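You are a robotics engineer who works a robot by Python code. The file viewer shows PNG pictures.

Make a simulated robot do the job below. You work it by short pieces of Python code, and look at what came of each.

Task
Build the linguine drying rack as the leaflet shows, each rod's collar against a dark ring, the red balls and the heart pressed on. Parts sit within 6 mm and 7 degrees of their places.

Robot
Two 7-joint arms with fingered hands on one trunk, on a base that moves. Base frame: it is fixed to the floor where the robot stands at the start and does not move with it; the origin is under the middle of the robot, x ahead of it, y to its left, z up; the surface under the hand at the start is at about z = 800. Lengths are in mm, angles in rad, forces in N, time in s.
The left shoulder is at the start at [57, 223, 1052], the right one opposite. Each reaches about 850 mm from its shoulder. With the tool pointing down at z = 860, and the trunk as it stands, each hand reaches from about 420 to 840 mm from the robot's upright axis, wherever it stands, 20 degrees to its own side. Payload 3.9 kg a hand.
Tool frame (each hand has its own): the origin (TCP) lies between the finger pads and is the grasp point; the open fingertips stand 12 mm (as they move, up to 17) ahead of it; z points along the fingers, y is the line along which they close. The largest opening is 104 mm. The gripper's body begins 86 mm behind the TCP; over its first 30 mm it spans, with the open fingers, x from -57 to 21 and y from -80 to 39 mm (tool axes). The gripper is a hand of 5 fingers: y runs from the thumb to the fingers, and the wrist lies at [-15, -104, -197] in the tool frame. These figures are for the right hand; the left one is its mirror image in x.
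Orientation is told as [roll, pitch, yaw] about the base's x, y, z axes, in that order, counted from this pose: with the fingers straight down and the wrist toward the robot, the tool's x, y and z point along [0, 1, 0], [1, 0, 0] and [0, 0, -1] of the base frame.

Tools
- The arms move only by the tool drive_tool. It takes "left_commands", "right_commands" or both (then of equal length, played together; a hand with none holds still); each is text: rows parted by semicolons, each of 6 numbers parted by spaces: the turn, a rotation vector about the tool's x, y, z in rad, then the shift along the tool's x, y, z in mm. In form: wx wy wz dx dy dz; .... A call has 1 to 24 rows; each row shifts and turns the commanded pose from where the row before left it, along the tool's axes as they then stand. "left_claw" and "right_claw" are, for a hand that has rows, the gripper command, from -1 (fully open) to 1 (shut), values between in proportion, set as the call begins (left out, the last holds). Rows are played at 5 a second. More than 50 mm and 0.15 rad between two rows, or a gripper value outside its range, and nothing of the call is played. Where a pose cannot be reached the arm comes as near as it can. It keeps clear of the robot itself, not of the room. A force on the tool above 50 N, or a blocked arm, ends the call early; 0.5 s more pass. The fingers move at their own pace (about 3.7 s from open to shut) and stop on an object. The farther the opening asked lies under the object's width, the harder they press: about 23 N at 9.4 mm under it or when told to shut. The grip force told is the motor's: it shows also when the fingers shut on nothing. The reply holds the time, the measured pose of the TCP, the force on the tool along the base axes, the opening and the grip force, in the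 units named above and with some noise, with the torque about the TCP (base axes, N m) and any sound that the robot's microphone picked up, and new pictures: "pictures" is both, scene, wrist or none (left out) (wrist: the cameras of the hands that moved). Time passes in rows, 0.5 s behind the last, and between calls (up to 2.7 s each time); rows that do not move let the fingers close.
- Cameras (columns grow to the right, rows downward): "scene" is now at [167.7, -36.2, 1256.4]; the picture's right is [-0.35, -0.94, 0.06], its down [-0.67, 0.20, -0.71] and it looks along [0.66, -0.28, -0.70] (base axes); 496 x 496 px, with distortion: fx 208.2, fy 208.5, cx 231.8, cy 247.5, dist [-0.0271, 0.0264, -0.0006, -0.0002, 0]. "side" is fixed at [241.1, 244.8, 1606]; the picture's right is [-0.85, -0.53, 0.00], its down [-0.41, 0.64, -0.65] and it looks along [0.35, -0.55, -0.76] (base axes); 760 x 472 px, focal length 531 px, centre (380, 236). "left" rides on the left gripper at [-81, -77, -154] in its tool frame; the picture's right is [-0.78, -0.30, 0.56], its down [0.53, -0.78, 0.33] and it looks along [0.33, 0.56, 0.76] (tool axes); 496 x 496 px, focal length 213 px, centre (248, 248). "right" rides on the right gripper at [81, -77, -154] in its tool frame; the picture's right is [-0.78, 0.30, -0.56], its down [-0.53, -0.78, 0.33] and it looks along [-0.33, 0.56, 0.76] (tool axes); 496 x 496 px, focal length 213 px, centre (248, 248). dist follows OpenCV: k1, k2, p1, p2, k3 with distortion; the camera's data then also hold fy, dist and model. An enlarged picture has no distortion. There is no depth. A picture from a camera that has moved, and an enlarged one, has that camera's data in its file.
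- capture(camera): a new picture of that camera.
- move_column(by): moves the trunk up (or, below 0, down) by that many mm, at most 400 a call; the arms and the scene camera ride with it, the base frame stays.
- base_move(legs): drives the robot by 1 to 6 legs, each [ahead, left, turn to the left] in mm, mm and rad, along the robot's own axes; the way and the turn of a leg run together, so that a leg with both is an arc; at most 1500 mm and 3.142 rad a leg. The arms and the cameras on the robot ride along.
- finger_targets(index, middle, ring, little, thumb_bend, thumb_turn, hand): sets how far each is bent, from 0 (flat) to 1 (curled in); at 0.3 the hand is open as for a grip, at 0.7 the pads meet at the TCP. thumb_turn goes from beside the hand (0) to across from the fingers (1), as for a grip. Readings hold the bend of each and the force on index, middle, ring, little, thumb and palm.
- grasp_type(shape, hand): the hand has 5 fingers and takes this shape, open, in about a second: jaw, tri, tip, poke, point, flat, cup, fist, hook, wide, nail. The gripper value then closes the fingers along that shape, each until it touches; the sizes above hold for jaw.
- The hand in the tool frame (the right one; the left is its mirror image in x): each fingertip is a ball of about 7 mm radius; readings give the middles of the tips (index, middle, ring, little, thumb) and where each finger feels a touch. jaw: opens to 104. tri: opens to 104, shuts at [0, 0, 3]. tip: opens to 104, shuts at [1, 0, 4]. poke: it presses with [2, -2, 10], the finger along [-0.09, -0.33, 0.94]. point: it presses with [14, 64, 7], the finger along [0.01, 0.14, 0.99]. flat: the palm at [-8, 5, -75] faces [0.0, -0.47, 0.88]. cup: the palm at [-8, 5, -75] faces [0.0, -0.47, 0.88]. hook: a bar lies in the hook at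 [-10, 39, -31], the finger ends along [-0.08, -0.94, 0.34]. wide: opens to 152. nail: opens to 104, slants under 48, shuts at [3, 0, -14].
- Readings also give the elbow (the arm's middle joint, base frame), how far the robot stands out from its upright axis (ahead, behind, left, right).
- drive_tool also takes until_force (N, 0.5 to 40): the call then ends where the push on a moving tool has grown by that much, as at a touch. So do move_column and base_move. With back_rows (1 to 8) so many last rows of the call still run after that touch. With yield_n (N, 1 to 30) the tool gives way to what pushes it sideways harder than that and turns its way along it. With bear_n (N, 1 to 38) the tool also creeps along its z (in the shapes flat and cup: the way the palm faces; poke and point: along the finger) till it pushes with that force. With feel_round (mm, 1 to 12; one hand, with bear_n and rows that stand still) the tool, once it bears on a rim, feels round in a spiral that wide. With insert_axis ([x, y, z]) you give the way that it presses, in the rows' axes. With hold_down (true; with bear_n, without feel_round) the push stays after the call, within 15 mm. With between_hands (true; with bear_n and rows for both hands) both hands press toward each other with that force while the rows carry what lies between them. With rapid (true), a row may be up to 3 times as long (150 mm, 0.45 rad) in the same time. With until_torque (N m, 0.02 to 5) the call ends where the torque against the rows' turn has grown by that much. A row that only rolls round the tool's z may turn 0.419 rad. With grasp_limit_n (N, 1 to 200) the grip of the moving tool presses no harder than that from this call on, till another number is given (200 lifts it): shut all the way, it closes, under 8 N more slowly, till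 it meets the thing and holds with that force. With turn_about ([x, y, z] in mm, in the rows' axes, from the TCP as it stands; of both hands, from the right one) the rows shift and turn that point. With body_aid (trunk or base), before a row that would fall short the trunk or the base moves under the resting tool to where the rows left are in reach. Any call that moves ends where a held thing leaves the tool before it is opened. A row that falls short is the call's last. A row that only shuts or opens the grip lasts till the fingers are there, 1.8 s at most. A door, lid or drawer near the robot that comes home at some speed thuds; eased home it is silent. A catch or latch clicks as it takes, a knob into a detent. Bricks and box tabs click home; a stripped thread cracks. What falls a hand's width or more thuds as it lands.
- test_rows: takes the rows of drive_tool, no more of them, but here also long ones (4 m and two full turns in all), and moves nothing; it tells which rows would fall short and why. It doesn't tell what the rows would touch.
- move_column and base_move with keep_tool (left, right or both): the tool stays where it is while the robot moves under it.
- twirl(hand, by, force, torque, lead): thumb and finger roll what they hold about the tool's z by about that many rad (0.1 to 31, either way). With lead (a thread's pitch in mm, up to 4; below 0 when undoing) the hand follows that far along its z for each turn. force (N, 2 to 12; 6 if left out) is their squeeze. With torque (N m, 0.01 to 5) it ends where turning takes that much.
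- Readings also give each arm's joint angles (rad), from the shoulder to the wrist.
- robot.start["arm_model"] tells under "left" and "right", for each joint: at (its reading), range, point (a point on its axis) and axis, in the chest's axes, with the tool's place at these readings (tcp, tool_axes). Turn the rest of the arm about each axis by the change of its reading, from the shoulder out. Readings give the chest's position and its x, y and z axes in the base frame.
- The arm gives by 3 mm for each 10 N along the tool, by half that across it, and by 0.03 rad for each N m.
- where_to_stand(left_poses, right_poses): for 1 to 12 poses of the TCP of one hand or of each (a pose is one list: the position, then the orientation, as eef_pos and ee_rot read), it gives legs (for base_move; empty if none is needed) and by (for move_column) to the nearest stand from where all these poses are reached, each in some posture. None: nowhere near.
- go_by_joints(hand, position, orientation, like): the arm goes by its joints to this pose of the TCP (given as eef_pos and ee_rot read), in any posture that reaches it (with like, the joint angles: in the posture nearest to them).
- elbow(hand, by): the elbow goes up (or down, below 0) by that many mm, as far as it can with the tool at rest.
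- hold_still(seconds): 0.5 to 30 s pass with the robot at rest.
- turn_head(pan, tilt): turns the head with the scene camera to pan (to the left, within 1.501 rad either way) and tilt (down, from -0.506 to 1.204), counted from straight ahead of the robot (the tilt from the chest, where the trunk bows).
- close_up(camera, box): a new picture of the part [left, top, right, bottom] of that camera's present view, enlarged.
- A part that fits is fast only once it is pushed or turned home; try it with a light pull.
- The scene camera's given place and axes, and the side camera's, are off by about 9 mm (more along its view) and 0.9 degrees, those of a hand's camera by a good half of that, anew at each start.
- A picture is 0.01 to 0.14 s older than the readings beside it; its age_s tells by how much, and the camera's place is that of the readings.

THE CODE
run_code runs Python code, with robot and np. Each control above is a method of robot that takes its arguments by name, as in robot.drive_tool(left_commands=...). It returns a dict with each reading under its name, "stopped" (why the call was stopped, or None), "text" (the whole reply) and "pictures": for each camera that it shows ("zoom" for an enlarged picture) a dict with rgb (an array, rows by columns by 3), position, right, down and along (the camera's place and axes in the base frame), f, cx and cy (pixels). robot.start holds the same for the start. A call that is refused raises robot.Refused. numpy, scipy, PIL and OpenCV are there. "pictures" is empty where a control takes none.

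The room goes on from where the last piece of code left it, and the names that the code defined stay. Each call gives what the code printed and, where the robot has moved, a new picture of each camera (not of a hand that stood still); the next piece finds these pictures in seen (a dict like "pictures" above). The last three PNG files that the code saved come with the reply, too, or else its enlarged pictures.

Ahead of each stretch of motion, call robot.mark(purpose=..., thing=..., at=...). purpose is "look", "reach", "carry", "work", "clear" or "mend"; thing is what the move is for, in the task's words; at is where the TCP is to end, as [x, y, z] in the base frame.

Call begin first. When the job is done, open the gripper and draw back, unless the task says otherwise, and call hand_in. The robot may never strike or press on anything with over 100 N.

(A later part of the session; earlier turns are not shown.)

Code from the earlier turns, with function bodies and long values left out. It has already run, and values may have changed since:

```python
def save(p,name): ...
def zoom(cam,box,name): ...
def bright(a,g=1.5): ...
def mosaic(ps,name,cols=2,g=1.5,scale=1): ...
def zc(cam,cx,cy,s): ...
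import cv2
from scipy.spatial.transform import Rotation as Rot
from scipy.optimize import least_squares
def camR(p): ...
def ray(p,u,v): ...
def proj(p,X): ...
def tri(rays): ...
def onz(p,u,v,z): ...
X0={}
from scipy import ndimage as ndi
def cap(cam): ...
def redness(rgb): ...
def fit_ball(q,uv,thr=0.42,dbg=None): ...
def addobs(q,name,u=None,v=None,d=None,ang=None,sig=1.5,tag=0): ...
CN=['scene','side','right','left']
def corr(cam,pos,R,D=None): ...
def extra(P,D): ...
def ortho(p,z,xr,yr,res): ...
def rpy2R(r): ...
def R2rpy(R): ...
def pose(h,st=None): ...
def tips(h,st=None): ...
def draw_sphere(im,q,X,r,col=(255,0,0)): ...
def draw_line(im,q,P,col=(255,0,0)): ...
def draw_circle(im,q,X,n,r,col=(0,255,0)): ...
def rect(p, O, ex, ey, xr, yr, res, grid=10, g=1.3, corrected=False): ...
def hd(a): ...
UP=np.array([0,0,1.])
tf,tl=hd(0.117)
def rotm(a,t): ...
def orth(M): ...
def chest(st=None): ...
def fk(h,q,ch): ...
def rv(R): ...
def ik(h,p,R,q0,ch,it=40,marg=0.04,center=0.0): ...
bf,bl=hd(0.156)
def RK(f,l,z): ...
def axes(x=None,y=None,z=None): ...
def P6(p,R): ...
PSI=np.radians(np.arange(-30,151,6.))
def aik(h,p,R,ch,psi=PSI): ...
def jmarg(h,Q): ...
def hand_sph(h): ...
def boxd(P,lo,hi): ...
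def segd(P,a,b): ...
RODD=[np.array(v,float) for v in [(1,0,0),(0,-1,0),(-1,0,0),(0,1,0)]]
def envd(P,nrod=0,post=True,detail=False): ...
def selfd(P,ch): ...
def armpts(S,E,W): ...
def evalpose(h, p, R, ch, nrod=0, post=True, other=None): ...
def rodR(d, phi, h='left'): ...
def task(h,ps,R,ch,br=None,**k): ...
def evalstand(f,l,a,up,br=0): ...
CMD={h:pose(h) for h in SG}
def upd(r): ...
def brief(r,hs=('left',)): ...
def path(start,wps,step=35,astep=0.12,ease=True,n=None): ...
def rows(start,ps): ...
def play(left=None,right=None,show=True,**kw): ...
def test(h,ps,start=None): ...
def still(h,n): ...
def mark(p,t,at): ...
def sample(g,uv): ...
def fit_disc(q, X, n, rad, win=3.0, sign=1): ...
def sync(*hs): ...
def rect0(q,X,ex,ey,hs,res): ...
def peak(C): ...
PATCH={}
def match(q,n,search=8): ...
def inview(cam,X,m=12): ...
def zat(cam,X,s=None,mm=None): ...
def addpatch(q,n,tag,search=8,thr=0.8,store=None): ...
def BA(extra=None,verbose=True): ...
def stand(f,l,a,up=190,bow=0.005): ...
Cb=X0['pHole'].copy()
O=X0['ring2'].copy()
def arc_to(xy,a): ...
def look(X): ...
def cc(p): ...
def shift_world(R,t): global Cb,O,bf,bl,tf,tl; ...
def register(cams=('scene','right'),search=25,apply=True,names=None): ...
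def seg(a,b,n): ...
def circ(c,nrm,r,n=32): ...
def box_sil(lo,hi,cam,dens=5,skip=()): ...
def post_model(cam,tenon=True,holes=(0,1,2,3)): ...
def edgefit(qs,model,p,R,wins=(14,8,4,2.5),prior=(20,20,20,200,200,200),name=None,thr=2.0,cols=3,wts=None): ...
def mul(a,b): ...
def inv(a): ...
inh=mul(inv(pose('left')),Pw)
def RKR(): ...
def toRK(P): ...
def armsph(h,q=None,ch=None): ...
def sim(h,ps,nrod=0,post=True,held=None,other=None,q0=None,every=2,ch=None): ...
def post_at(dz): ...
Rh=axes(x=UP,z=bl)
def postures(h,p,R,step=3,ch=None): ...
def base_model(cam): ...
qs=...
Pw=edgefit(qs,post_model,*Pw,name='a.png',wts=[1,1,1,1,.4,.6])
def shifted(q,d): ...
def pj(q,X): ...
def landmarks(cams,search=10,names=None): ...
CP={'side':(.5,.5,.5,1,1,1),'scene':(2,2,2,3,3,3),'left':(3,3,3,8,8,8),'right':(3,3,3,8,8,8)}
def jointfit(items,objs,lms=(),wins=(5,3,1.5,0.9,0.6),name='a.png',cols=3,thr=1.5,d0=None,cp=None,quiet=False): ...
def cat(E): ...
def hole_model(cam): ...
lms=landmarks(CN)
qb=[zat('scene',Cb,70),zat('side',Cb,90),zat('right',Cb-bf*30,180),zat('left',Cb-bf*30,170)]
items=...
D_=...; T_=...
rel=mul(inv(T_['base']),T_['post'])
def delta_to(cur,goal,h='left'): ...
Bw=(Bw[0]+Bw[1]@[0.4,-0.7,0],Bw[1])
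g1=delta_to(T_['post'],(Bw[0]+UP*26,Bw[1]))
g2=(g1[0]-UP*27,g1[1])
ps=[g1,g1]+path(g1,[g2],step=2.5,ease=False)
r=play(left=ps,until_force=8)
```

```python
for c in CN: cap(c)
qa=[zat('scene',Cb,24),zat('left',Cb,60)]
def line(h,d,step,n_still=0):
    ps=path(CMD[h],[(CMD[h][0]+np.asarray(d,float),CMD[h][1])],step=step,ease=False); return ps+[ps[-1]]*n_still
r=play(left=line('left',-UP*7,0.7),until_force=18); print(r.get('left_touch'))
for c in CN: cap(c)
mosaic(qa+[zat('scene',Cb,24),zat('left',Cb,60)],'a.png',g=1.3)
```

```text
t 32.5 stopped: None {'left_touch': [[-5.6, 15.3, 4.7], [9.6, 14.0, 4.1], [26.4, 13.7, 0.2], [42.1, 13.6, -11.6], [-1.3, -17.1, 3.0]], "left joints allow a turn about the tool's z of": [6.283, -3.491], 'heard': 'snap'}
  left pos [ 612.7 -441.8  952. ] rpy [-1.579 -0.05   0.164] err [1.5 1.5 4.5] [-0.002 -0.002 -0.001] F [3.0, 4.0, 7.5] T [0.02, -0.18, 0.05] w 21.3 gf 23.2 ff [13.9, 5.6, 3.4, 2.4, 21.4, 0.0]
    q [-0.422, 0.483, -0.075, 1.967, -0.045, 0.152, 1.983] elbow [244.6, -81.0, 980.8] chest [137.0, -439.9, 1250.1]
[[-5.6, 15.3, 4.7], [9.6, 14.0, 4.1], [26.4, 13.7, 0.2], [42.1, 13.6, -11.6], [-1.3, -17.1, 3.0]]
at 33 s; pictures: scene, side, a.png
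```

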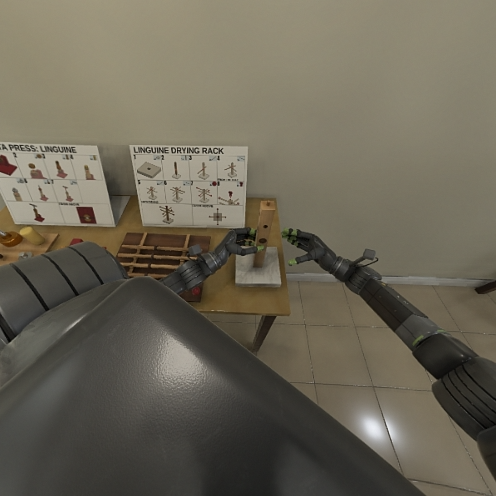

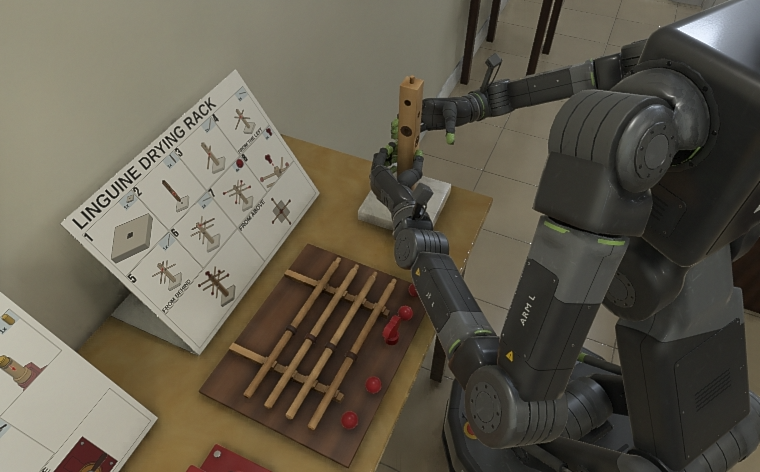

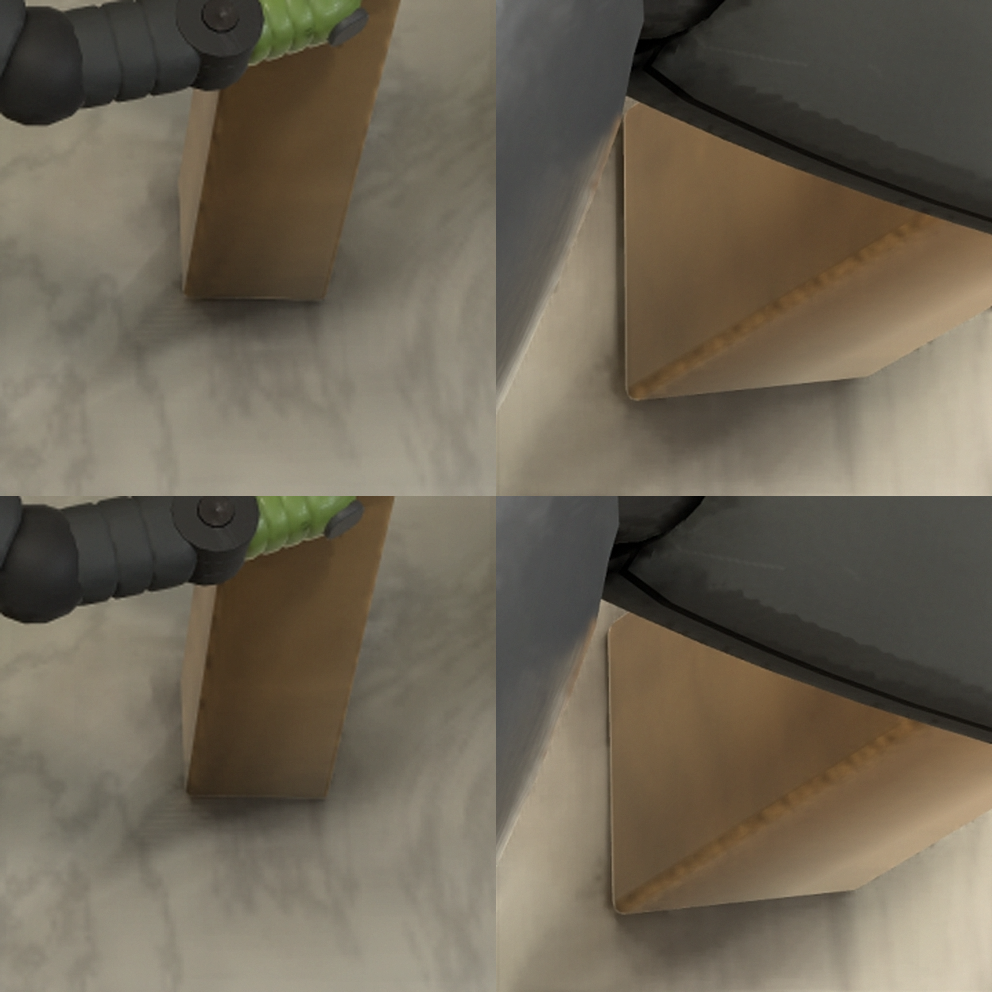

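```python
r=play(left=line('left',UP*10,2.5,3))
qa=[zat('scene',Cb,24),zat('left',Cb,60)]; mosaic(qa,'a.png',g=1.3)
```

```text
t 34.2 stopped: None {'left_mean force': [1.45, 2.6, -6.82], 'left_touch': [[-6.9, 15.4, 3.4], [10.5, 14.4, 3.1], [26.8, 13.5, 0.5], [42.7, 13.1, -12.0], [1.4, -18.1, 2.0]], 'right_mean force': [-0.28, -0.27, -0.05], "left joints allow a turn about the tool's z of": [6.283, -3.491]}
  left pos [ 613.2 -441.   952.7] rpy [-1.568 -0.042  0.165] err [ 2.   2.3 -4.8] [0.007 0.008 0.001] F [1.6, 1.6, -7.0] T [0.03, -0.08, -0.01] w 20.9 gf 22.9 ff [13.0, 5.7, 3.5, 2.8, 23.0, 0.0]
    q [-0.429, 0.492, -0.073, 1.986, -0.04, 0.124, 1.984] elbow [241.1, -75.7, 981.9] chest [138.0, -440.8, 1251.2]
at 34 s; pictures: scene, side, a.png
```

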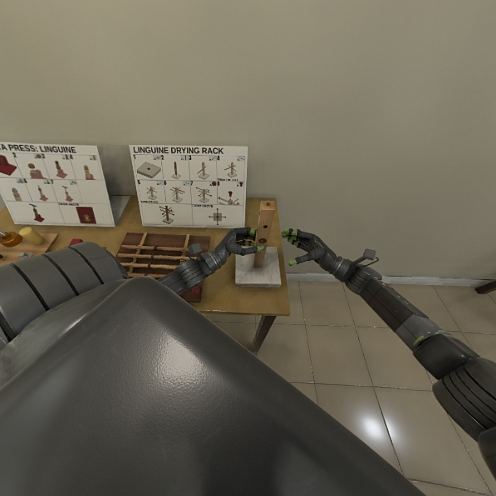

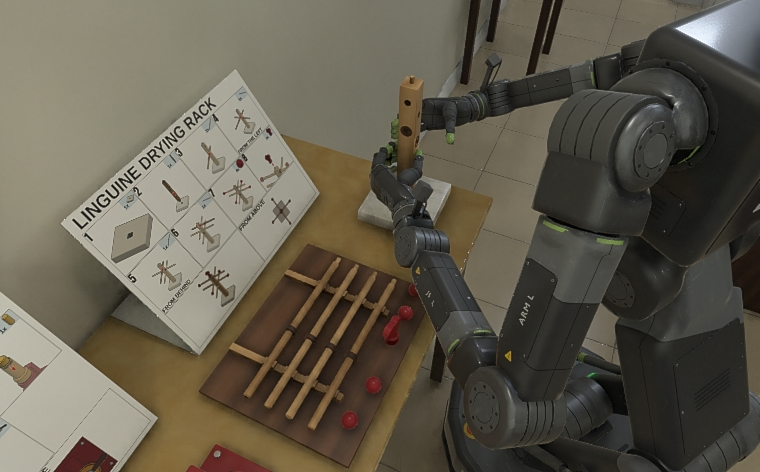

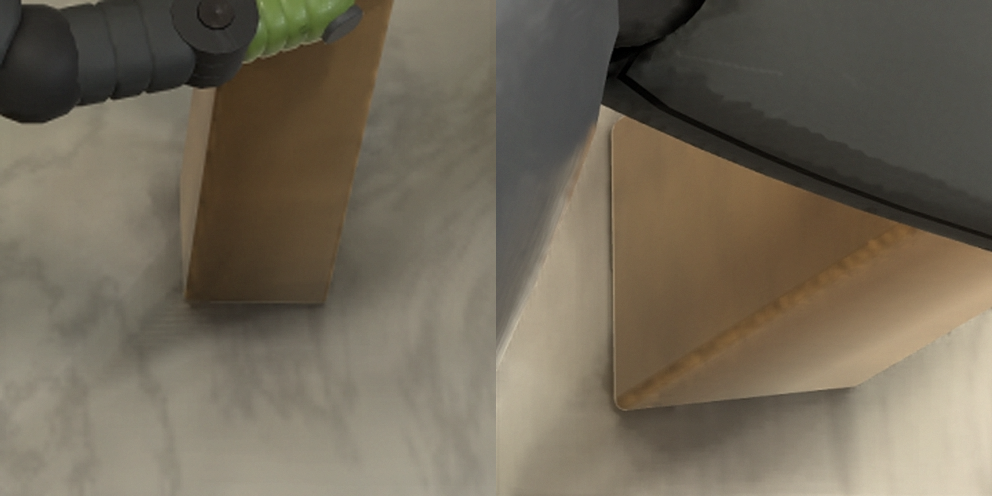

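```python
RODF=[-167.5,-129.5,-91.5,-53.5]
def rod_on_tray(i):
    # frame: origin at the tip, x toward the tail
    return O+tf*RODF[i]-tl*100-UP*26,axes(x=tl,z=-UP)
def rod_grasp(i,dz=0):
    p,R=rod_on_tray(i); return p+tl*194+UP*(1.5+dz),R
st=(CMD['left'][0]-UP*4.5+np.array([1.5,2,0]),CMD['left'][1])
def mixR(A,B,t): return A@Rot.from_rotvec(t*Rot.from_matrix(A.T@B).as_rotvec()).as_matrix()
g=rod_grasp(0,45)
pl=path(st,[(st[0]+bl*45,st[1]),(RK(-10,230,965),mixR(st[1],g[1],0.6)),g],step=32,astep=0.12)
ql=sim('left',pl); test('left',pl)
postures('left',*rod_grasp(0))
```

```text
0 [ -0.  20. 953.] [-0.46  0.51 -0.05  1.98 -0.02  0.17  1.98] m0.53  [(-8, 'post', 10), (34, 'heart', 21), (41, 'tray', 21)]
2 [ -1.  83. 954.] [-0.65  0.63  0.1   2.02  0.04  0.24  2.01] m0.49  [(25, 'heart', 21), (54, 'tray', 21), (55, 'post', 10)]
4 [ -2. 133. 958.] [-0.9   0.79  0.3   2.15  0.07  0.11  2.02] m0.25  [(76, 'heart', 21), (79, 'tray', 13), (99, 'self', 0)]
6 [ -4. 167. 962.] [-1.11  0.86  0.52  2.26  0.94 -0.09  1.13] m0.04  [(87, 'tray', 9), (99, 'self', 0), (107, 'heart', 19)]
8 [ -7. 201. 964.] [-1.09  0.71  0.71  2.35  1.04 -0.47  0.9 ] m0.07  [(98, 'tray', 9), (99, 'self', 0), (123, 'heart', 9)]
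10 [-12. 242. 964.] [-1.11  0.67  0.85  2.41  0.98 -0.73  0.86] m0.05  [(99, 'self', 0), (105, 'tray', 8), (112, 'heart', 10)]
12 [-23. 297. 944.] [-1.11  0.57  0.91  2.42  0.91 -0.89  0.69] m0.04  [(84, 'heart', 10), (91, 'tray', 8), (99, 'self', 0)]
14 [-37. 348. 910.] [-1.09  0.46  0.89  2.37  0.81 -0.94  0.51] m0.06  [(53, 'heart', 10), (61, 'tray', 7), (96, 'table', 7)]
16 [-50. 389. 880.] [-1.05  0.35  0.87  2.32  0.7  -0.94  0.35] m0.10  [(31, 'tray', 10), (61, 'heart', 10), (66, 'table', 10)]
17 [-52. 396. 874.] [-1.03  0.32  0.87  2.31  0.68 -0.96  0.3 ] m0.13  [(26, 'tray', 10), (61, 'table', 10), (67, 'heart', 10)]
every row is in reach
-30 [ 0.43 -0.19  1.82  2.2   0.25 -1.71 -1.24] 0.21 | [-2.89  1.71  1.9 ] -0.03 [-228.  131.  952.]
-12 [ 0.16 -0.23  1.6   2.2   0.4  -1.62 -0.97] 0.17 | [-2.74  1.62  2.18] 0.12 [-301.  167.  931.]
6 [-0.12 -0.21  1.38  2.2   0.52 -1.49 -0.71] 0.19 | [-2.62  1.49  2.43] 0.19 [-366.  221.  928.]
24 [-0.38 -0.13  1.17  2.2   0.61 -1.33 -0.46] 0.27 | [-2.54  1.33  2.68] 0.27 [-417.  286.  944.]
42 [-0.62 -0.    1.    2.2   0.65 -1.16 -0.21] 0.32 | [-2.49  1.16  2.93] 0.07 [-449.  357.  978.]
60 [-0.83  0.16  0.85  2.2   0.65 -0.98  0.05] 0.32 | [-2.49  0.98 -3.09] -0.09 [-458.  427. 1025.]
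78 [-1.03  0.35  0.74  2.2   0.58 -0.82  0.35] 0.12 | [-2.56  0.82 -2.79] 0.12 [-445.  488. 1082.]
96 [-1.22  0.56  0.66  2.2   0.43 -0.67  0.72] -0.07 | [-2.71  0.67 -2.42] -0.07 [-409.  534. 1143.]
114 [-1.42  0.77  0.62  2.2   0.17 -0.58  1.19] -0.27 | [-2.97  0.58 -1.95] -0.27 [-355.  562. 1202.]
132 [-1.67  0.99  0.65  2.2  -0.15 -0.58  1.72] -0.52 | [ 2.99  0.58 -1.42] -0.52 [-288.  568. 1253.]
150 [-2.07  1.19  0.85  2.2  -0.42 -0.66  2.2 ] -0.92 | [ 2.73  0.66 -0.94] -0.92 [-214.  552. 1291.]
at 34 s; pictures: scene, side
```

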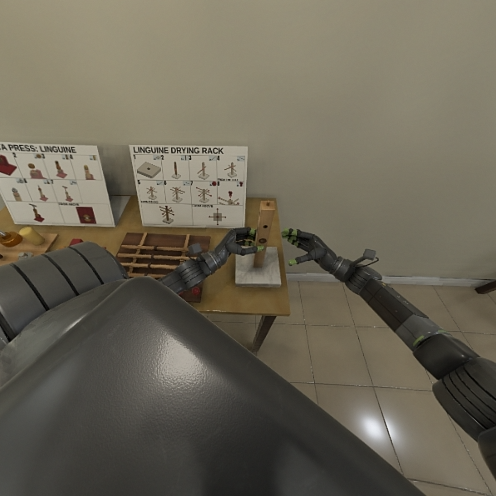

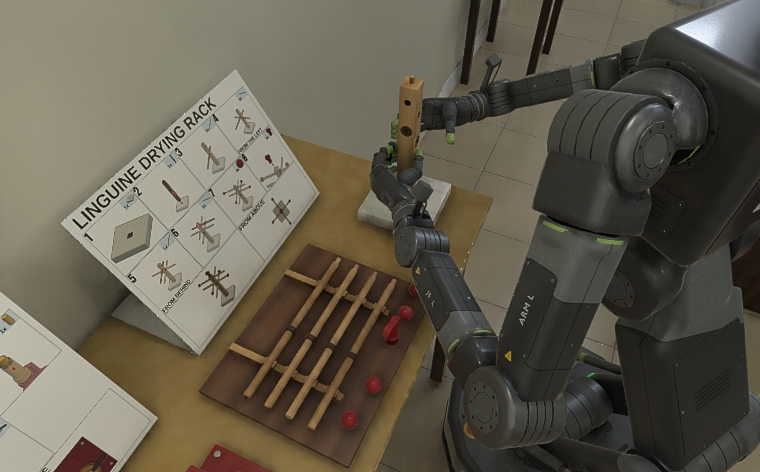

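```python
g=rod_grasp(3,42)
pl=path(st,[(st[0]+bl*42,st[1]),(RK(35,225,945),mixR(st[1],g[1],0.65)),g],step=32,astep=0.12)
ql=sim('left',pl,every=3)
if test('left',pl):
    mark('clear','post',st[0]+bl*42)
    r=play(left=[st]*4,left_claw=-0.05)
    mark('reach','rod 1',rod_grasp(3)[0])
    r=play(left=pl[:3],show=False)
    pr=path(CMD['right'],[(RK(0,-3,930),Rh)],step=12)
    r=play(left=pl[3:],right=pr,left_claw=0.55,right_claw=0.0)
```

```text
0 [ -1.  20. 953.] [-0.46  0.51 -0.05  1.98 -0.02  0.17  1.98] m0.53  [(-8, 'post', 10), (34, 'heart', 21), (41, 'tray', 21)]
3 [ 11. 108. 952.] [-0.73  0.74  0.18  2.06  0.06  0.16  2.02] m0.42  [(50, 'heart', 21), (73, 'tray', 17), (80, 'post', 10)]
6 [ 22. 157. 950.] [-1.05  0.99  0.44  2.18  0.1  -0.09  2.02] m0.11  [(76, 'tray', 9), (99, 'self', 0), (111, 'heart', 19)]
9 [ 32. 205. 946.] [-1.09  0.94  0.68  2.27  0.79 -0.5   1.2 ] m0.06  [(86, 'tray', 8), (99, 'self', 0), (121, 'table', 8)]
12 [ 44. 282. 929.] [-1.1   0.9   0.81  2.24  0.8  -0.79  0.96] m0.05  [(76, 'tray', 8), (99, 'self', 0), (111, 'table', 8)]
15 [ 58. 366. 886.] [-1.02  0.82  0.77  2.09  0.73 -0.87  0.7 ] m0.13  [(37, 'tray', 10), (72, 'table', 10), (99, 'self', 0)]
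17 [ 62. 392. 871.] [-0.96  0.78  0.75  2.04  0.69 -0.9   0.59] m0.19  [(23, 'tray', 10), (58, 'table', 10), (99, 'self', 0)]
every row is in reach
t 35.5 stopped: None {'left_mean force': [0.31, 0.24, -0.31], 'right_mean force': [0.1, 0.18, -0.14], "left joints allow a turn about the tool's z of": [6.283, -3.491]}
  left pos [ 614.2 -440.3  952.6] rpy [-1.578 -0.044  0.163] err [ 1.5  1.  -0.4] [-0.002  0.004 -0.002] F [0.3, 0.3, 0.7] T [0.02, 0.02, 0.0] w 53.5 gf 0.0 ff [0.0, 0.0, 0.1, 0.0, 0.0, 0.0]
    q [-0.424, 0.496, -0.073, 1.97, -0.035, 0.143, 1.986] elbow [248.0, -76.3, 981.3] chest [136.4, -442.9, 1251.3]
t 40.8 stopped: None {"left joints allow a turn about the tool's z of": [3.491, -1.396], "right joints allow a turn about the tool's z of": [0.698, -0.524]}
  left pos [615.7 -46.9 870.4] rpy [-0.002  0.001  0.117] err [ 3.5  1.5 -0.7] [-0.002  0.001 -0.004] F [0.0, -0.3, 0.3] T [0.0, 0.0, 0.01] w 20.8 gf 0.0 ff [0.0, 0.0, 0.0, 0.1, 0.1, 0.1]
    q [-0.855, 0.71, 0.757, 2.025, 0.698, -0.965, 0.476] elbow [210.6, 17.8, 1084.6] chest [136.7, -439.3, 1252.2]
  right pos [ 613.4 -447.8  930.4] rpy [ 1.569 -0.001  0.162] err [-0.5  0.3  0.4] [-0.002 -0.001  0.002] F [-0.2, -0.1, 0.3] T [0.02, 0.02, 0.01] w 51.3 gf 0.1 ff [0.0, 0.0, 0.0, 0.0, 0.0, 0.1]
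    q [0.86, 0.101, -1.487, 0.97, -0.098, 0.684, 2.508] elbow [291.5, -783.4, 1037.6] chest [136.7, -439.3, 1252.2]
at 41 s; pictures: scene, right, left, side
```

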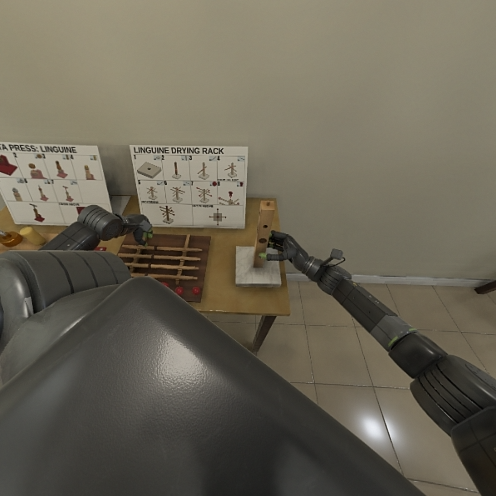

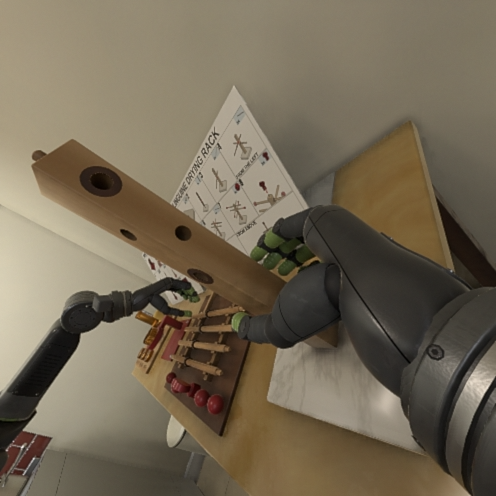

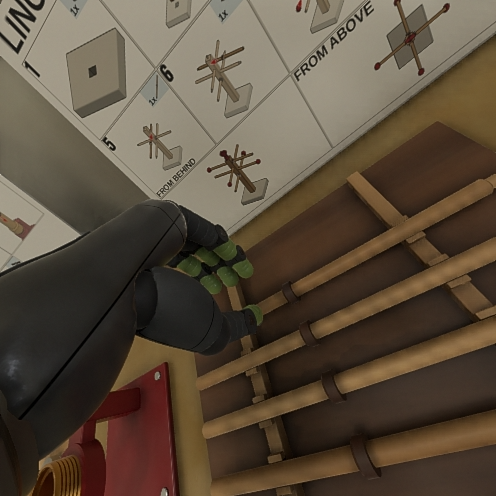

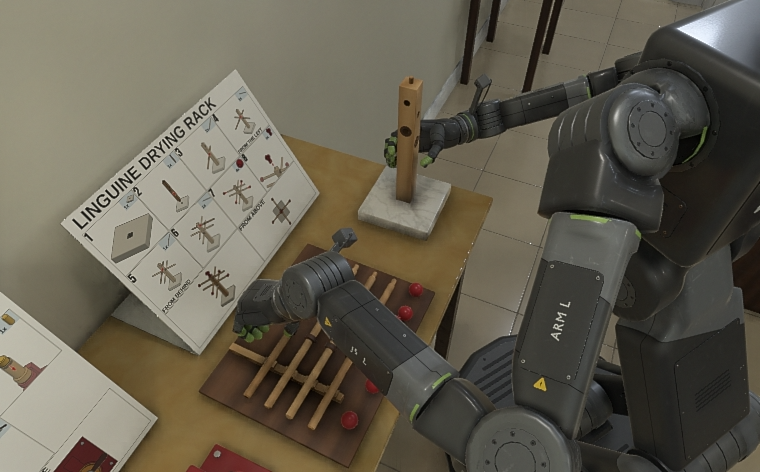

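```python
def cyl_sil(x0,x1,r,cam,dens=4,off=(0,0,0)):
    c=(cam-off)[1:]; d=np.linalg.norm(c); u=c/d; v=np.array([-u[1],u[0]]); out=[]
    for s in (1,-1):
        e=r*(r/d*u+s*np.sqrt(max(1-r*r/d/d,0))*v); out.append(seg(np.r_[x0,e]+off,np.r_[x1,e]+off,max(5,int(abs(x1-x0)/dens))))
    return out
def end_arc(x,r,cam,side,off=(0,0,0),n=28):
    # silhouette half of the circle at a cylinder's end; side=-1: the end looks toward -x
    P,T=circ(np.array([x,0,0.])+off,[1,0,0],r,n); rad=(P-off)*[0,1,1]; front=((cam-P)*rad).sum(1)>0
    k=~front if (cam[0]-x-off[0])*side>0 else front
    return P[k],T[k]
def rod_edges(cam,off=np.zeros(3),x0=0,x1=300):
    E=cyl_sil(1,10,4,cam,1.2,off)+cyl_sil(15,164,6,cam,4,off)+cyl_sil(169,175,10,cam,2,off)+cyl_sil(180,298,6,cam,5,off)+[end_arc(0.2,3.7,cam,-1,off),end_arc(168.2,9.8,cam,-1,off),end_arc(175.8,9.8,cam,1,off),end_arc(299.7,5.6,cam,1,off)]
    P,T=cat(E); k=(P[:,0]>=x0)&(P[:,0]<=x1); return P[k],T[k]
rod_model=lambda cam:rod_edges(cam)
def rods_model(idx,i0): return lambda cam:cat([rod_edges(cam,np.array([0,RODF[i]-RODF[i0],0.])) for i in idx])
FIX={c:(1e-2,)*6 for c in CN}
for c in CN: cap(c)
rp=rod_on_tray(3); q1=zat('left',rp[0]+tl*150-tf*60,260); q2=zat('left',rp[0]+tl*40-tf*20,140); m=rods_model([0,1,2,3],3)
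T_,_=jointfit([(q1,{'rods':m}),(q2,{'rods':m})],{'rods':rp+((5,5,5,8,8,8),)},cp=FIX)
print(mul(inv(pose('left')),T_['rods']), (T_['rods'][0]+T_['rods'][1]@[194,0,0]-rp[0]-tl*194)@np.stack([tf,tl,UP],1))
qs=[zat('right',Cb+UP*190,300),zat('scene',Cb+UP*135,90),zat('side',Cb+UP*135,150)]
pm=lambda cam:post_model(cam,False)
T2,D_=jointfit([(q,{'post':pm}) for q in qs],{'post':(Cb,RKR(),(3,3,1,3,3,8))},landmarks(['scene','side','right']),name='b.png',d0={'right':D_['right']})
POST=T2['post']; print(toRK(POST[0]),rv(RKR().T@POST[1]))
T3,_=jointfit([(qs[0],{'post':pm})],{'post':POST+((10,10,10,20,20,20),)},cp=FIX,name=None,wins=(7,5,3,1.5,0.9,0.6)); x=mul(inv(pose('right')),T3['post']); print(x[0]+x[1]@[0,0,100])
```

```text
rods [-2.92  0.08 -0.71  2.9  -2.53 -2.82] sd [0.08 0.05 0.18 1.99 1.39 0.28]
{'left': [-0.0, 0.0, 0.0, 0.0, -0.0, 0.0]}
(array([-197.924,   -2.795,   42.507]), array([[ 1.   ,  0.006, -0.001],
       [-0.006,  1.   , -0.002],
       [ 0.001,  0.002,  1.   ]])) [-0.464 -2.923  0.217]
post [-0.04 -0.34 -0.17 -1.74  3.32  0.9 ] sd [0.32 0.3  0.33 0.81 0.85 2.16]
{'right': [-4.9, -0.6, 0.3, -2.3, 3.5, 3.1], 'scene': [-1.8, -0.5, -0.5, -1.3, 1.4, 2.6], 'side': [-0.0, 0.0, -0.0, -0.0, 0.0, -0.0]}
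[ -0.044  -0.343 829.65 ] [-0.002  0.003  0.001]
post [ 1.05 -3.26 -3.38 -2.59 -2.33 -1.66] sd [0.39 0.74 0.07 3.18 1.7  3.78]
{'right': [-0.0, 0.0, 0.0, -0.0, -0.0, 0.0]}
[-4.129  1.533 -0.585]
at 41 s; pictures: a.png, b.png
```

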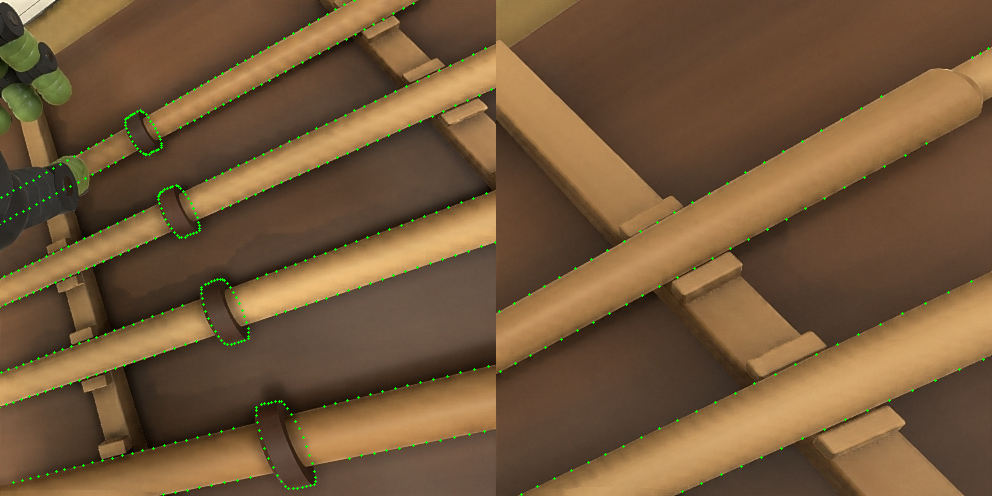

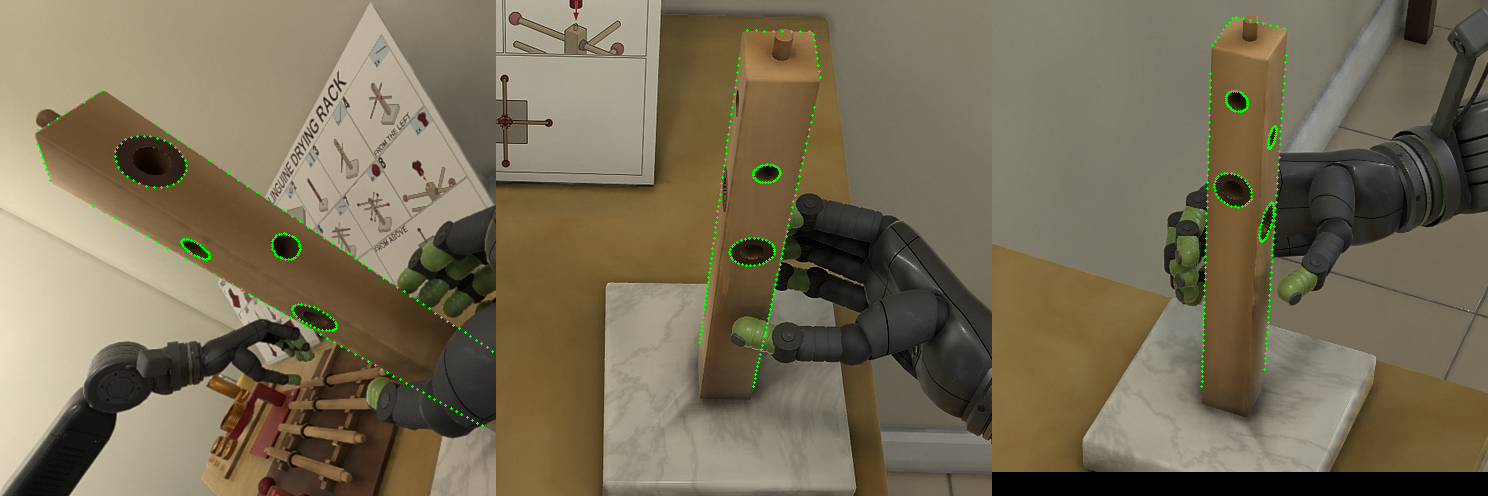

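```python
RIN=(np.array([-194,-0.5,2.0]),np.eye(3))
goal=delta_to(pose('left'),mul(T_['rods'],inv(RIN))); goal=(goal[0],CMD['left'][1]@rotm([0,0,1],-0.005))
d=goal[0]-CMD['left'][0]
ps=path(CMD['left'],[(CMD['left'][0]+d*[1,1,0.55],goal[1]),goal],step=14)
r=play(left=ps+[ps[-1]],until_force=8)
if not r['stopped']:
    r=play(left=still('left',3),left_claw=1.0); print(r['left_fingertips'])
```

```text
t 42.9 stopped: None {"left joints allow a turn about the tool's z of": [3.491, -4.189]}
  left pos [612.8 -52.7 828.5] rpy [-0.005  0.003  0.124] err [ 3.6  0.1 -2. ] [-0.005  0.002 -0.002] F [-0.5, 0.4, 0.3] T [0.01, 0.02, 0.01] w 20.8 gf 0.0 ff [0.0, 0.0, 0.0, 0.1, 0.0, 0.1]
    q [-0.799, 0.665, 0.649, 1.955, 0.614, -0.892, 0.476] elbow [210.1, 5.3, 1066.0] chest [136.8, -439.4, 1252.2]
t 44.5 stopped: None {'left_mean force': [0.79, 0.38, 0.54], 'left_touch': [[-7.1, 5.8, 3.5], [10.9, 6.3, 4.0], [26.7, 6.3, 1.2], None, [-0.3, -6.2, 2.7]], 'right_mean force': [-0.14, -0.05, -0.06], "left joints allow a turn about the tool's z of": [3.491, -4.189]}
  left pos [613.  -52.8 828.8] rpy [-0.003  0.001  0.122] err [ 3.8  0.  -1.7] [-0.003  0.001 -0.004] F [1.4, 0.9, -1.0] T [0.02, 0.02, -0.09] w 4.8 gf 23.2 ff [13.0, 6.1, 4.4, 0.0, 22.2, 0.1]
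    q [-0.801, 0.667, 0.649, 1.957, 0.614, -0.89, 0.475] elbow [210.1, 5.3, 1066.0] chest [137.0, -439.2, 1252.2]
[[-7.5, 9.3, 4.1], [11.6, 11.4, 3.8], [27.3, 9.7, 0.6], [43.7, 5.9, -12.3], [0.1, -10.3, 2.3]]
at 45 s; pictures: scene, left, side
```

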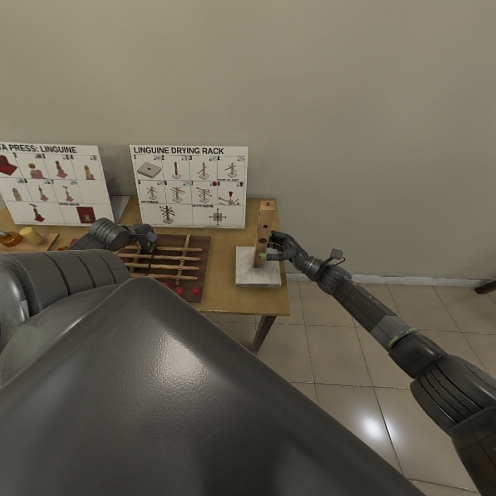

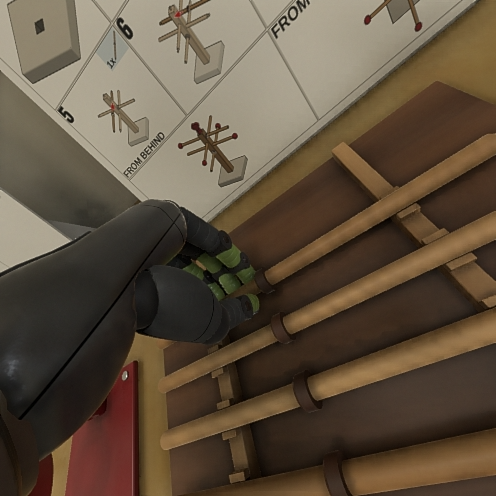

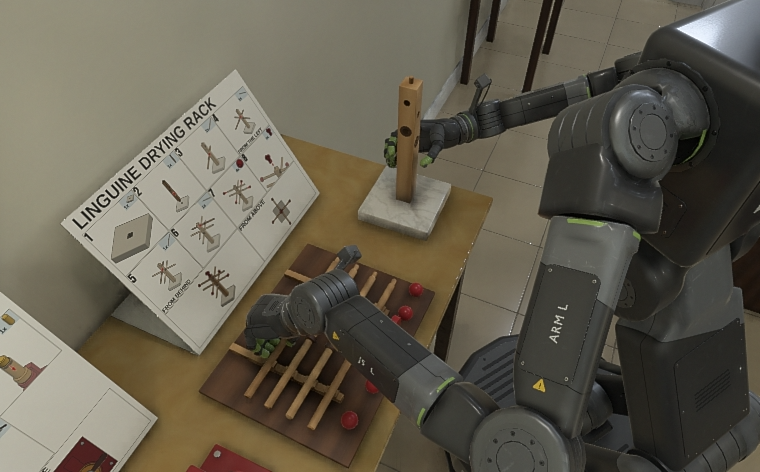

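```python
RODH=np.array([[x-194,0,2,7.] for x in list(range(3,160,14))+[250,275,297]])
def rod_goal(i,s,phi):
    # rod frame with its tip s mm before the ring's face
    R=POST[1]@rodR(RODD[i],phi); return POST[0]+POST[1]@(np.array([0,0,150+30.*i])-RODD[i]*(16+s)),R
def hand_for(i,s,phi): return mul(rod_goal(i,s,phi),inv(RIN))
def chRK(): c,R=chest(); return toRK(c),RKR().T@R
def scan(i,ss=(8,-60,-168),phis=range(-75,76,15)):
    oth=armsph('right'); oth[:,:3]=toRK(oth[:,:3])
    for ph in phis:
        o=[]
        for s in ss:
            p,R=hand_for(i,s,np.radians(ph)); sc,Q=evalpose('left',toRK(p),RKR().T@R,chRK(),nrod=i,other=oth); k=sc[0].argmax()
            o.append('%.1f psi%d %s'%(sc[0,k],np.degrees(PSI[k]),Q[0,k].round(1)) if Q is not None else 'none')
        print(ph,' | '.join(o))
scan(0)
```

```text
-75 -1.2 psi-18 [-0.5 -0.2 -0.   2.8  0.4 -1.9  2.3] | -0.5 psi-6 [-0.2 -0.1  0.2  2.6  0.6 -2.   2.3] | 1.0 psi24 [-0.   0.4  0.1  2.3  1.  -1.7  2.6]
-60 -1.1 psi0 [-0.2  0.1 -0.4  2.7  0.3 -2.2  2.8] | -0.5 psi24 [ 0.   0.4 -0.3  2.6  0.7 -2.1  3. ] | 0.6 psi36 [ 0.2  0.6 -0.1  2.3  1.  -1.9  2.9]
-45 -0.6 psi48 [ 0.6  0.5 -1.   2.6  1.  -2.1 -2.5] | 0.0 psi54 [ 0.6  0.7 -0.8  2.5  1.1 -2.  -2.7] | 0.7 psi114 [ 2.   0.9 -2.3  2.2  1.5 -1.  -2.9]
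-30 0.3 psi72 [ 1.2  0.5 -1.4  2.5  1.4 -1.9 -2.2] | 0.8 psi78 [ 1.2  0.7 -1.4  2.4  1.4 -1.8 -2.5] | 0.7 psi84 [ 1.3  0.9 -1.4  2.1  1.4 -1.7 -2.9]
-15 1.3 psi90 [ 1.5  0.4 -1.7  2.3  1.7 -1.7 -2.2] | 1.4 psi96 [ 1.6  0.5 -1.8  2.2  1.7 -1.7 -2.4] | 0.7 psi90 [ 1.5  0.7 -1.6  1.9  1.6 -1.9 -2.8]
0 2.0 psi114 [ 1.8  0.1 -2.   2.   2.1 -1.5 -2.4] | 1.8 psi114 [ 1.8  0.3 -2.   2.   2.  -1.6 -2.5] | 0.8 psi108 [ 1.7  0.5 -2.   1.7  1.8 -1.8 -2.8]
15 1.6 psi126 [ 1.8 -0.1 -2.2  1.8  2.3 -1.6 -2.5] | 1.4 psi126 [ 1.8  0.1 -2.2  1.8  2.2 -1.7 -2.7] | 0.4 psi119 [ 1.7  0.2 -2.2  1.5  2.  -1.9 -2.9]
30 0.7 psi126 [ 1.7 -0.2 -2.2  1.6  2.4 -1.9 -2.6] | 0.3 psi132 [ 1.8 -0.1 -2.3  1.5  2.3 -1.9 -2.8] | -0.2 psi132 [ 1.7  0.  -2.3  1.3  2.1 -2.1 -3. ]
45 -0.5 psi126 [ 1.6 -0.3 -2.3  1.4  2.5 -2.1 -2.6] | -0.6 psi138 [ 1.7 -0.2 -2.5  1.3  2.4 -2.1 -2.8] | -0.8 psi150 [ 1.7 -0.2 -2.6  1.1  2.3 -2.2  3.1]
60 -1.9 psi119 [ 1.4 -0.3 -2.3  1.2  2.5 -2.4 -2.5] | -1.4 psi150 [ 1.6 -0.4 -2.7  1.1  2.5 -2.3 -3. ] | -2.1 psi150 [ 1.5 -0.3 -2.7  0.8  2.1 -2.4  2.9]
75 -2.3 psi150 [ 1.4 -0.5 -2.8  1.   2.8 -2.5 -2.9] | -2.7 psi150 [ 1.4 -0.4 -2.8  0.9  2.5 -2.5 -3. ] | -2.6 psi-29 [ 0.7 -0.4  0.2  0.6 -2.3 -2.5  1.5]
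at 45 s; pictures: none, as the robot has not moved
```

```python
PHI=np.radians(-8)
def tipway(f,l,z,R): return mul((RK(f,l,z),R),inv(RIN))
s0=CMD['left']; g=hand_for(0,12,PHI)
pl=path(s0,[(s0[0]+UP*45,s0[1]),tipway(15,130,950,mixR(s0[1],g[1],0.3)),tipway(-25,55,978,mixR(s0[1],g[1],0.7)),g],step=34,astep=0.12)
ins=path(g,[hand_for(0,-172,PHI)],step=45,ease=False)
ql=sim('left',pl+ins,held=RODH,every=3); print(len(pl)); test('left',pl[1::2]+[pl[-1]]+ins)
```

```text
0 [ 58. 388. 847.] [-0.81  0.66  0.69  2.01  0.62 -0.95  0.47] m0.34  [(0, 'tray', 10), (34, 'table', 10), (62, 'valve', 38)]
3 [ 13. 362. 919.] [-0.8   0.56  0.82  2.34  0.55 -1.31  0.66] m0.18  [(70, 'tray', 10), (95, 'valve', 38), (99, 'self', 0)]
6 [-65. 308. 946.] [-0.64  0.56  0.63  2.47  0.37 -1.71  1.03] m0.04 FAIL [(68, 'heart', 10), (72, 'tray', 7), (99, 'self', 0)]
9 [-137.  243.  963.] [ 1.19  1.17 -1.75  2.47  0.97 -1.97  2.75] m0.04 FAIL [(45, 'post', 22), (64, 'heart', 8), (73, 'tray', 6)]
12 [-192.  162.  974.] [ 1.17  1.07 -1.55  2.47  1.27 -1.97  2.96] m0.04 FAIL [(25, 'post', 22), (61, 'other', 24), (65, 'self', 38)]
15 [-211.   64.  981.] [ 0.57  1.04 -0.91  2.47  1.14 -1.97  2.96] m0.04 FAIL [(5, 'post', 24), (5, 'self', 38), (38, 'other', 24)]
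18 [-222.    0.  982.] [ 0.03  0.7  -0.6   2.47  0.64 -1.97  2.96] m0.04 FAIL [(7, 'post', 24), (34, 'other', 24), (44, 'self', 38)]
21 [-111.    1.  982.] [ 2.18  0.15 -2.53  1.79  2.39 -1.28  2.96] m0.04 FAIL [(-18, 'post', 30), (26, 'other', 29), (99, 'self', 0)]
23 [-38.   1. 982.] [ 2.09  0.27 -2.53  1.67  2.23 -1.35  2.96] m0.04 FAIL [(-29, 'post', 16), (26, 'other', 34), (99, 'self', 0)]
19
left hand would fall short: row 3, 4, 5, 6, 7, 8, 9, 10, 11, 12, 13, 14, 15 (row 3: joint 4 at its end (1 is at the shoulder); short by 16.0 mm and 0.052 rad; another posture of the arm reaches the last pose; with body_aid the robot looks for a place from which the rows are in reach)
at 45 s; pictures: scene, side
```

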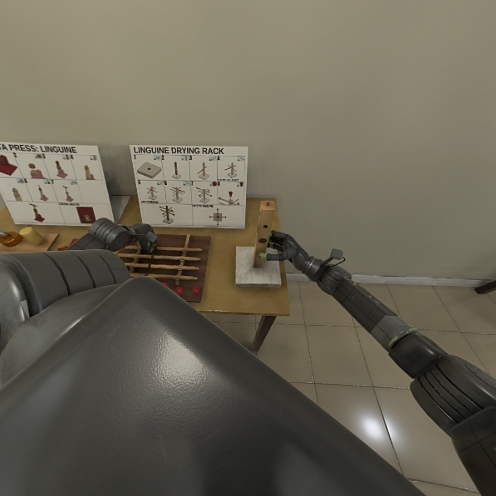

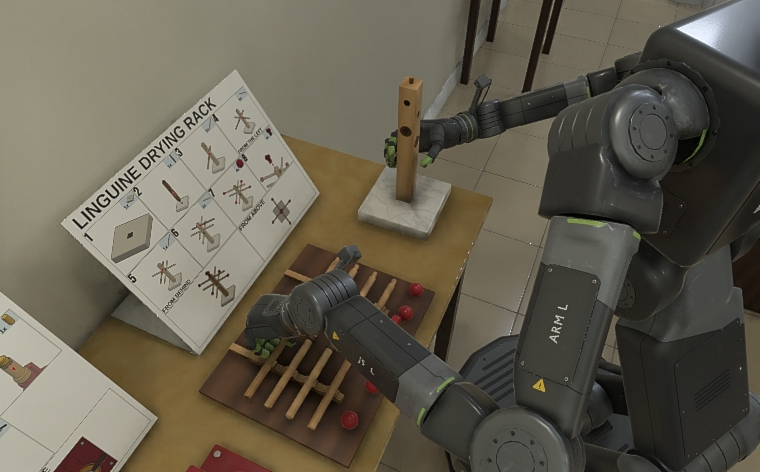

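```python
scan(0,phis=range(-150,-70,10))
for i in (1,2,3):
    print('rod',i+1); scan(i,phis=range(-75,61,15))
```

```text
-150 0.8 psi6 [-0.7  0.1 -0.1  1.9  2.3 -1.1  0.9] | -0.2 psi6 [-0.5 -0.   0.2  1.8  2.1 -1.3  1.2] | -0.8 psi-6 [-0.1 -0.1  0.5  1.6  1.9 -1.5  1.4]
-140 0.8 psi12 [-0.7  0.   0.   2.   2.1 -1.1  1.1] | 0.4 psi12 [-0.5 -0.   0.2  1.9  2.  -1.2  1.3] | 0.1 psi6 [-0.2 -0.   0.4  1.7  1.9 -1.4  1.5]
-130 0.8 psi18 [-0.8  0.   0.1  2.2  1.8 -1.   1.3] | 1.2 psi24 [-0.6  0.1  0.2  2.1  1.8 -1.   1.5] | 0.8 psi12 [-0.2  0.   0.4  1.9  1.7 -1.3  1.6]
-120 0.7 psi18 [-0.8 -0.   0.1  2.3  1.6 -1.   1.6] | 1.5 psi29 [-0.6  0.2  0.2  2.2  1.6 -1.   1.7] | 1.0 psi12 [-0.2  0.   0.4  2.   1.5 -1.3  1.8]
-110 0.4 psi12 [-0.8 -0.1  0.2  2.4  1.3 -1.2  1.8] | 0.9 psi18 [-0.6  0.   0.3  2.3  1.3 -1.2  1.9] | 1.2 psi18 [-0.3  0.1  0.4  2.1  1.4 -1.3  2. ]
-100 -0.2 psi0 [-0.8 -0.2  0.2  2.6  1.  -1.4  1.9] | 0.3 psi12 [-0.5 -0.   0.3  2.4  1.1 -1.4  2.1] | 1.4 psi18 [-0.2  0.2  0.3  2.2  1.2 -1.4  2.2]
-90 -0.7 psi-6 [-0.7 -0.2  0.1  2.7  0.8 -1.5  2.1] | -0.1 psi6 [-0.4 -0.   0.3  2.5  0.9 -1.6  2.2] | 1.3 psi12 [-0.1  0.1  0.3  2.3  1.  -1.7  2.3]
-80 -1.1 psi-18 [-0.6 -0.3  0.   2.7  0.5 -1.8  2.2] | -0.4 psi0 [-0.3 -0.1  0.2  2.6  0.7 -1.8  2.3] | 1.1 psi18 [-0.1  0.3  0.2  2.3  1.  -1.7  2.5]
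rod 2
-75 1.6 psi108 [ 1.8  1.3 -2.1  1.5  2.1 -1.7  0.8] | 1.8 psi108 [ 1.7  1.1 -2.1  1.5  2.2 -1.6  0.9] | 1.4 psi96 [ 1.5  0.9 -1.7  1.3  2.1 -1.7  1.1]
-60 1.8 psi102 [ 2.   1.4 -2.2  1.7  1.9 -1.6  0.9] | 2.4 psi102 [ 1.8  1.2 -2.   1.7  2.  -1.5  1. ] | 1.8 psi90 [ 1.4  1.  -1.5  1.6  1.9 -1.6  1.2]
-45 2.0 psi90 [ 0.8  1.5 -0.9  2.   1.6 -1.6  1.1] | 2.0 psi90 [ 1.4  1.3 -1.5  1.9  1.6 -1.6  1.2] | 1.3 psi78 [ 1.2  1.  -1.2  1.8  1.5 -1.7  1.4]
-30 1.6 psi78 [-0.2  1.4  0.3  2.2  1.3 -1.7  1.2] | 1.7 psi84 [ 1.   1.4 -1.   2.2  1.4 -1.6  1.4] | 0.9 psi72 [ 1.1  1.  -1.   2.   1.3 -1.8  1.5]
-15 0.5 psi59 [-0.2  1.1  0.4  2.4  0.9 -1.9  1.1] | 0.7 psi72 [ 0.4  1.2 -0.4  2.4  1.  -1.8  1.4] | 0.9 psi78 [ 1.2  1.  -1.2  2.2  1.  -1.8  1.7]
0 -0.4 psi-29 [ 0.5 -0.3  0.8  2.6 -0.4 -2.  -0.6] | -0.1 psi54 [ 0.1  0.9 -0.1  2.5  0.5 -2.   1.2] | 0.8 psi90 [ 1.4  1.  -1.6  2.3  0.8 -1.8  1.9]
15 -1.0 psi-12 [ 0.  -0.2  0.6  2.7 -0.1 -1.7 -0.2] | -0.7 psi-6 [-0.  -0.1  0.2  2.7 -0.4 -1.7  0.1] | 0.4 psi6 [ 0.2  0.1 -0.3  2.4 -0.6 -1.9  0.5]
30 -1.0 psi0 [-0.4 -0.2  0.5  2.7 -0.1 -1.1  0.1] | -0.8 psi-6 [-0.3 -0.1  0.1  2.7 -0.5 -1.2  0.3] | 0.3 psi0 [-0.1  0.  -0.4  2.4 -0.9 -1.5  0.6]
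45 -0.6 psi6 [-0.7 -0.2  0.4  2.6 -0.3 -0.6  0.4] | -0.3 psi-6 [-0.6 -0.1 -0.   2.6 -0.9 -0.8  0.7] | 0.7 psi12 [-0.1  0.3 -0.6  2.4 -1.1 -1.4  1. ]
60 0.2 psi18 [-0.8 -0.1  0.2  2.5 -1.5 -0.4  1.6] | 0.4 psi-6 [-0.7 -0.  -0.   2.4 -1.5 -0.6  1.4] | 1.0 psi29 [ 0.   0.5 -0.9  2.2 -1.4 -1.6  1.3]
rod 3
-75 none | -0.5 psi-29 [ 1.4 -0.2  0.5  0.3 -1.1 -2.  -1. ] | 1.2 psi132 [ 1.8  0.2 -2.3  1.1  2.  -1.7 -0.2]
-60 none | 1.7 psi126 [ 1.8  0.3 -2.2  0.8  1.9 -1.6 -0.6] | 1.9 psi119 [ 1.9  0.4 -2.1  1.3  1.9 -1.6 -0.1]
-45 0.1 psi-29 [ 1.4  0.   0.5  0.4 -0.7 -1.8 -1.2] | 2.6 psi114 [ 1.8  0.5 -2.   1.   1.9 -1.5 -0.5] | 1.6 psi96 [ 1.7  0.6 -1.7  1.5  1.6 -1.6 -0.1]
-30 2.0 psi78 [ 1.5  0.5 -1.3  0.8  1.5 -1.6 -0.7] | 2.6 psi96 [ 1.7  0.7 -1.7  1.2  1.7 -1.4 -0.5] | 1.3 psi72 [ 1.3  0.8 -1.1  1.7  1.4 -1.7 -0.1]
-15 2.2 psi59 [ 1.3  0.7 -0.9  1.   1.4 -1.5 -0.8] | 2.6 psi72 [ 1.3  0.8 -1.1  1.4  1.5 -1.4 -0.5] | 1.0 psi48 [ 0.9  0.7 -0.5  1.8  1.2 -1.8 -0.2]
0 2.2 psi42 [ 1.1  0.7 -0.5  1.1  1.3 -1.5 -0.8] | 2.7 psi54 [ 0.9  0.8 -0.6  1.5  1.4 -1.4 -0.6] | 0.9 psi29 [ 0.6  0.6 -0.1  1.9  1.1 -1.8 -0.4]
15 2.2 psi36 [ 0.9  0.7 -0.3  1.1  1.4 -1.4 -0.9] | 2.9 psi48 [ 0.7  0.8 -0.3  1.5  1.5 -1.3 -0.7] | 0.9 psi12 [ 0.4  0.3  0.2  2.   1.1 -1.8 -0.6]
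30 1.9 psi24 [ 0.8  0.6  0.   1.1  1.5 -1.4 -1.1] | 3.0 psi48 [ 0.5  0.8 -0.2  1.5  1.8 -1.1 -0.9] | 1.0 psi0 [ 0.4  0.2  0.4  2.   1.2 -1.8 -0.8]
45 1.2 psi12 [ 0.7  0.5  0.2  1.1  1.6 -1.5 -1.3] | 2.2 psi29 [ 0.4  0.6  0.1  1.4  1.8 -1.2 -1.1] | 1.3 psi12 [ 0.2  0.3  0.4  1.9  1.5 -1.4 -0.9]
60 0.5 psi-6 [ 0.7  0.4  0.5  0.9  1.6 -1.6 -1.4] | 1.5 psi18 [ 0.4  0.5  0.3  1.3  1.9 -1.3 -1.3] | 1.0 psi6 [ 0.1  0.2  0.5  1.8  1.7 -1.4 -1.1]
rod 4
-75 0.9 psi90 [ 1.5  0.  -1.6  1.5  0.9 -1.8 -1.2] | 0.4 psi90 [ 1.5  0.2 -1.6  1.8  0.9 -1.9 -1.1] | 1.4 psi108 [ 1.8  0.5 -1.9  2.2  1.1 -1.7 -0.8]
-60 1.3 psi90 [ 1.6  0.1 -1.6  1.4  1.2 -1.7 -1.3] | 1.0 psi90 [ 1.6  0.3 -1.6  1.7  1.2 -1.8 -1.2] | 1.8 psi102 [ 1.8  0.6 -1.8  2.1  1.3 -1.6 -1. ]
-45 1.8 psi90 [ 1.6  0.1 -1.5  1.2  1.5 -1.6 -1.4] | 1.5 psi90 [ 1.6  0.3 -1.5  1.6  1.5 -1.7 -1.3] | 1.6 psi90 [ 1.6  0.6 -1.5  1.9  1.5 -1.7 -1.2]
-30 2.2 psi102 [ 1.7  0.1 -1.7  1.1  1.9 -1.5 -1.6] | 1.9 psi96 [ 1.7  0.3 -1.6  1.4  1.8 -1.6 -1.5] | 1.5 psi84 [ 1.6  0.7 -1.4  1.8  1.7 -1.7 -1.4]
-15 2.2 psi114 [ 1.8  0.  -1.9  0.8  2.3 -1.6 -1.9] | 2.4 psi108 [ 1.8  0.3 -1.9  1.2  2.2 -1.5 -1.7] | 1.4 psi84 [ 1.6  0.7 -1.4  1.6  1.9 -1.7 -1.6]
0 none | 1.7 psi108 [ 1.7  0.3 -1.9  0.9  2.5 -1.7 -1.9] | 1.5 psi96 [ 1.7  0.6 -1.7  1.4  2.3 -1.7 -1.8]
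15 none | 0.4 psi114 [ 1.7  0.1 -2.   0.6  2.7 -1.9 -2.1] | 1.1 psi108 [ 1.7  0.6 -1.9  1.1  2.6 -1.8 -2. ]
30 none | none | 0.1 psi108 [ 1.6  0.5 -1.9  0.9  2.8 -2.  -2. ]
45 none | none | -1.1 psi126 [ 1.6  0.3 -2.2  0.6 -3.1 -2.2 -2.2]
60 none | none | none
at 45 s; pictures: none, as the robot has not moved
```

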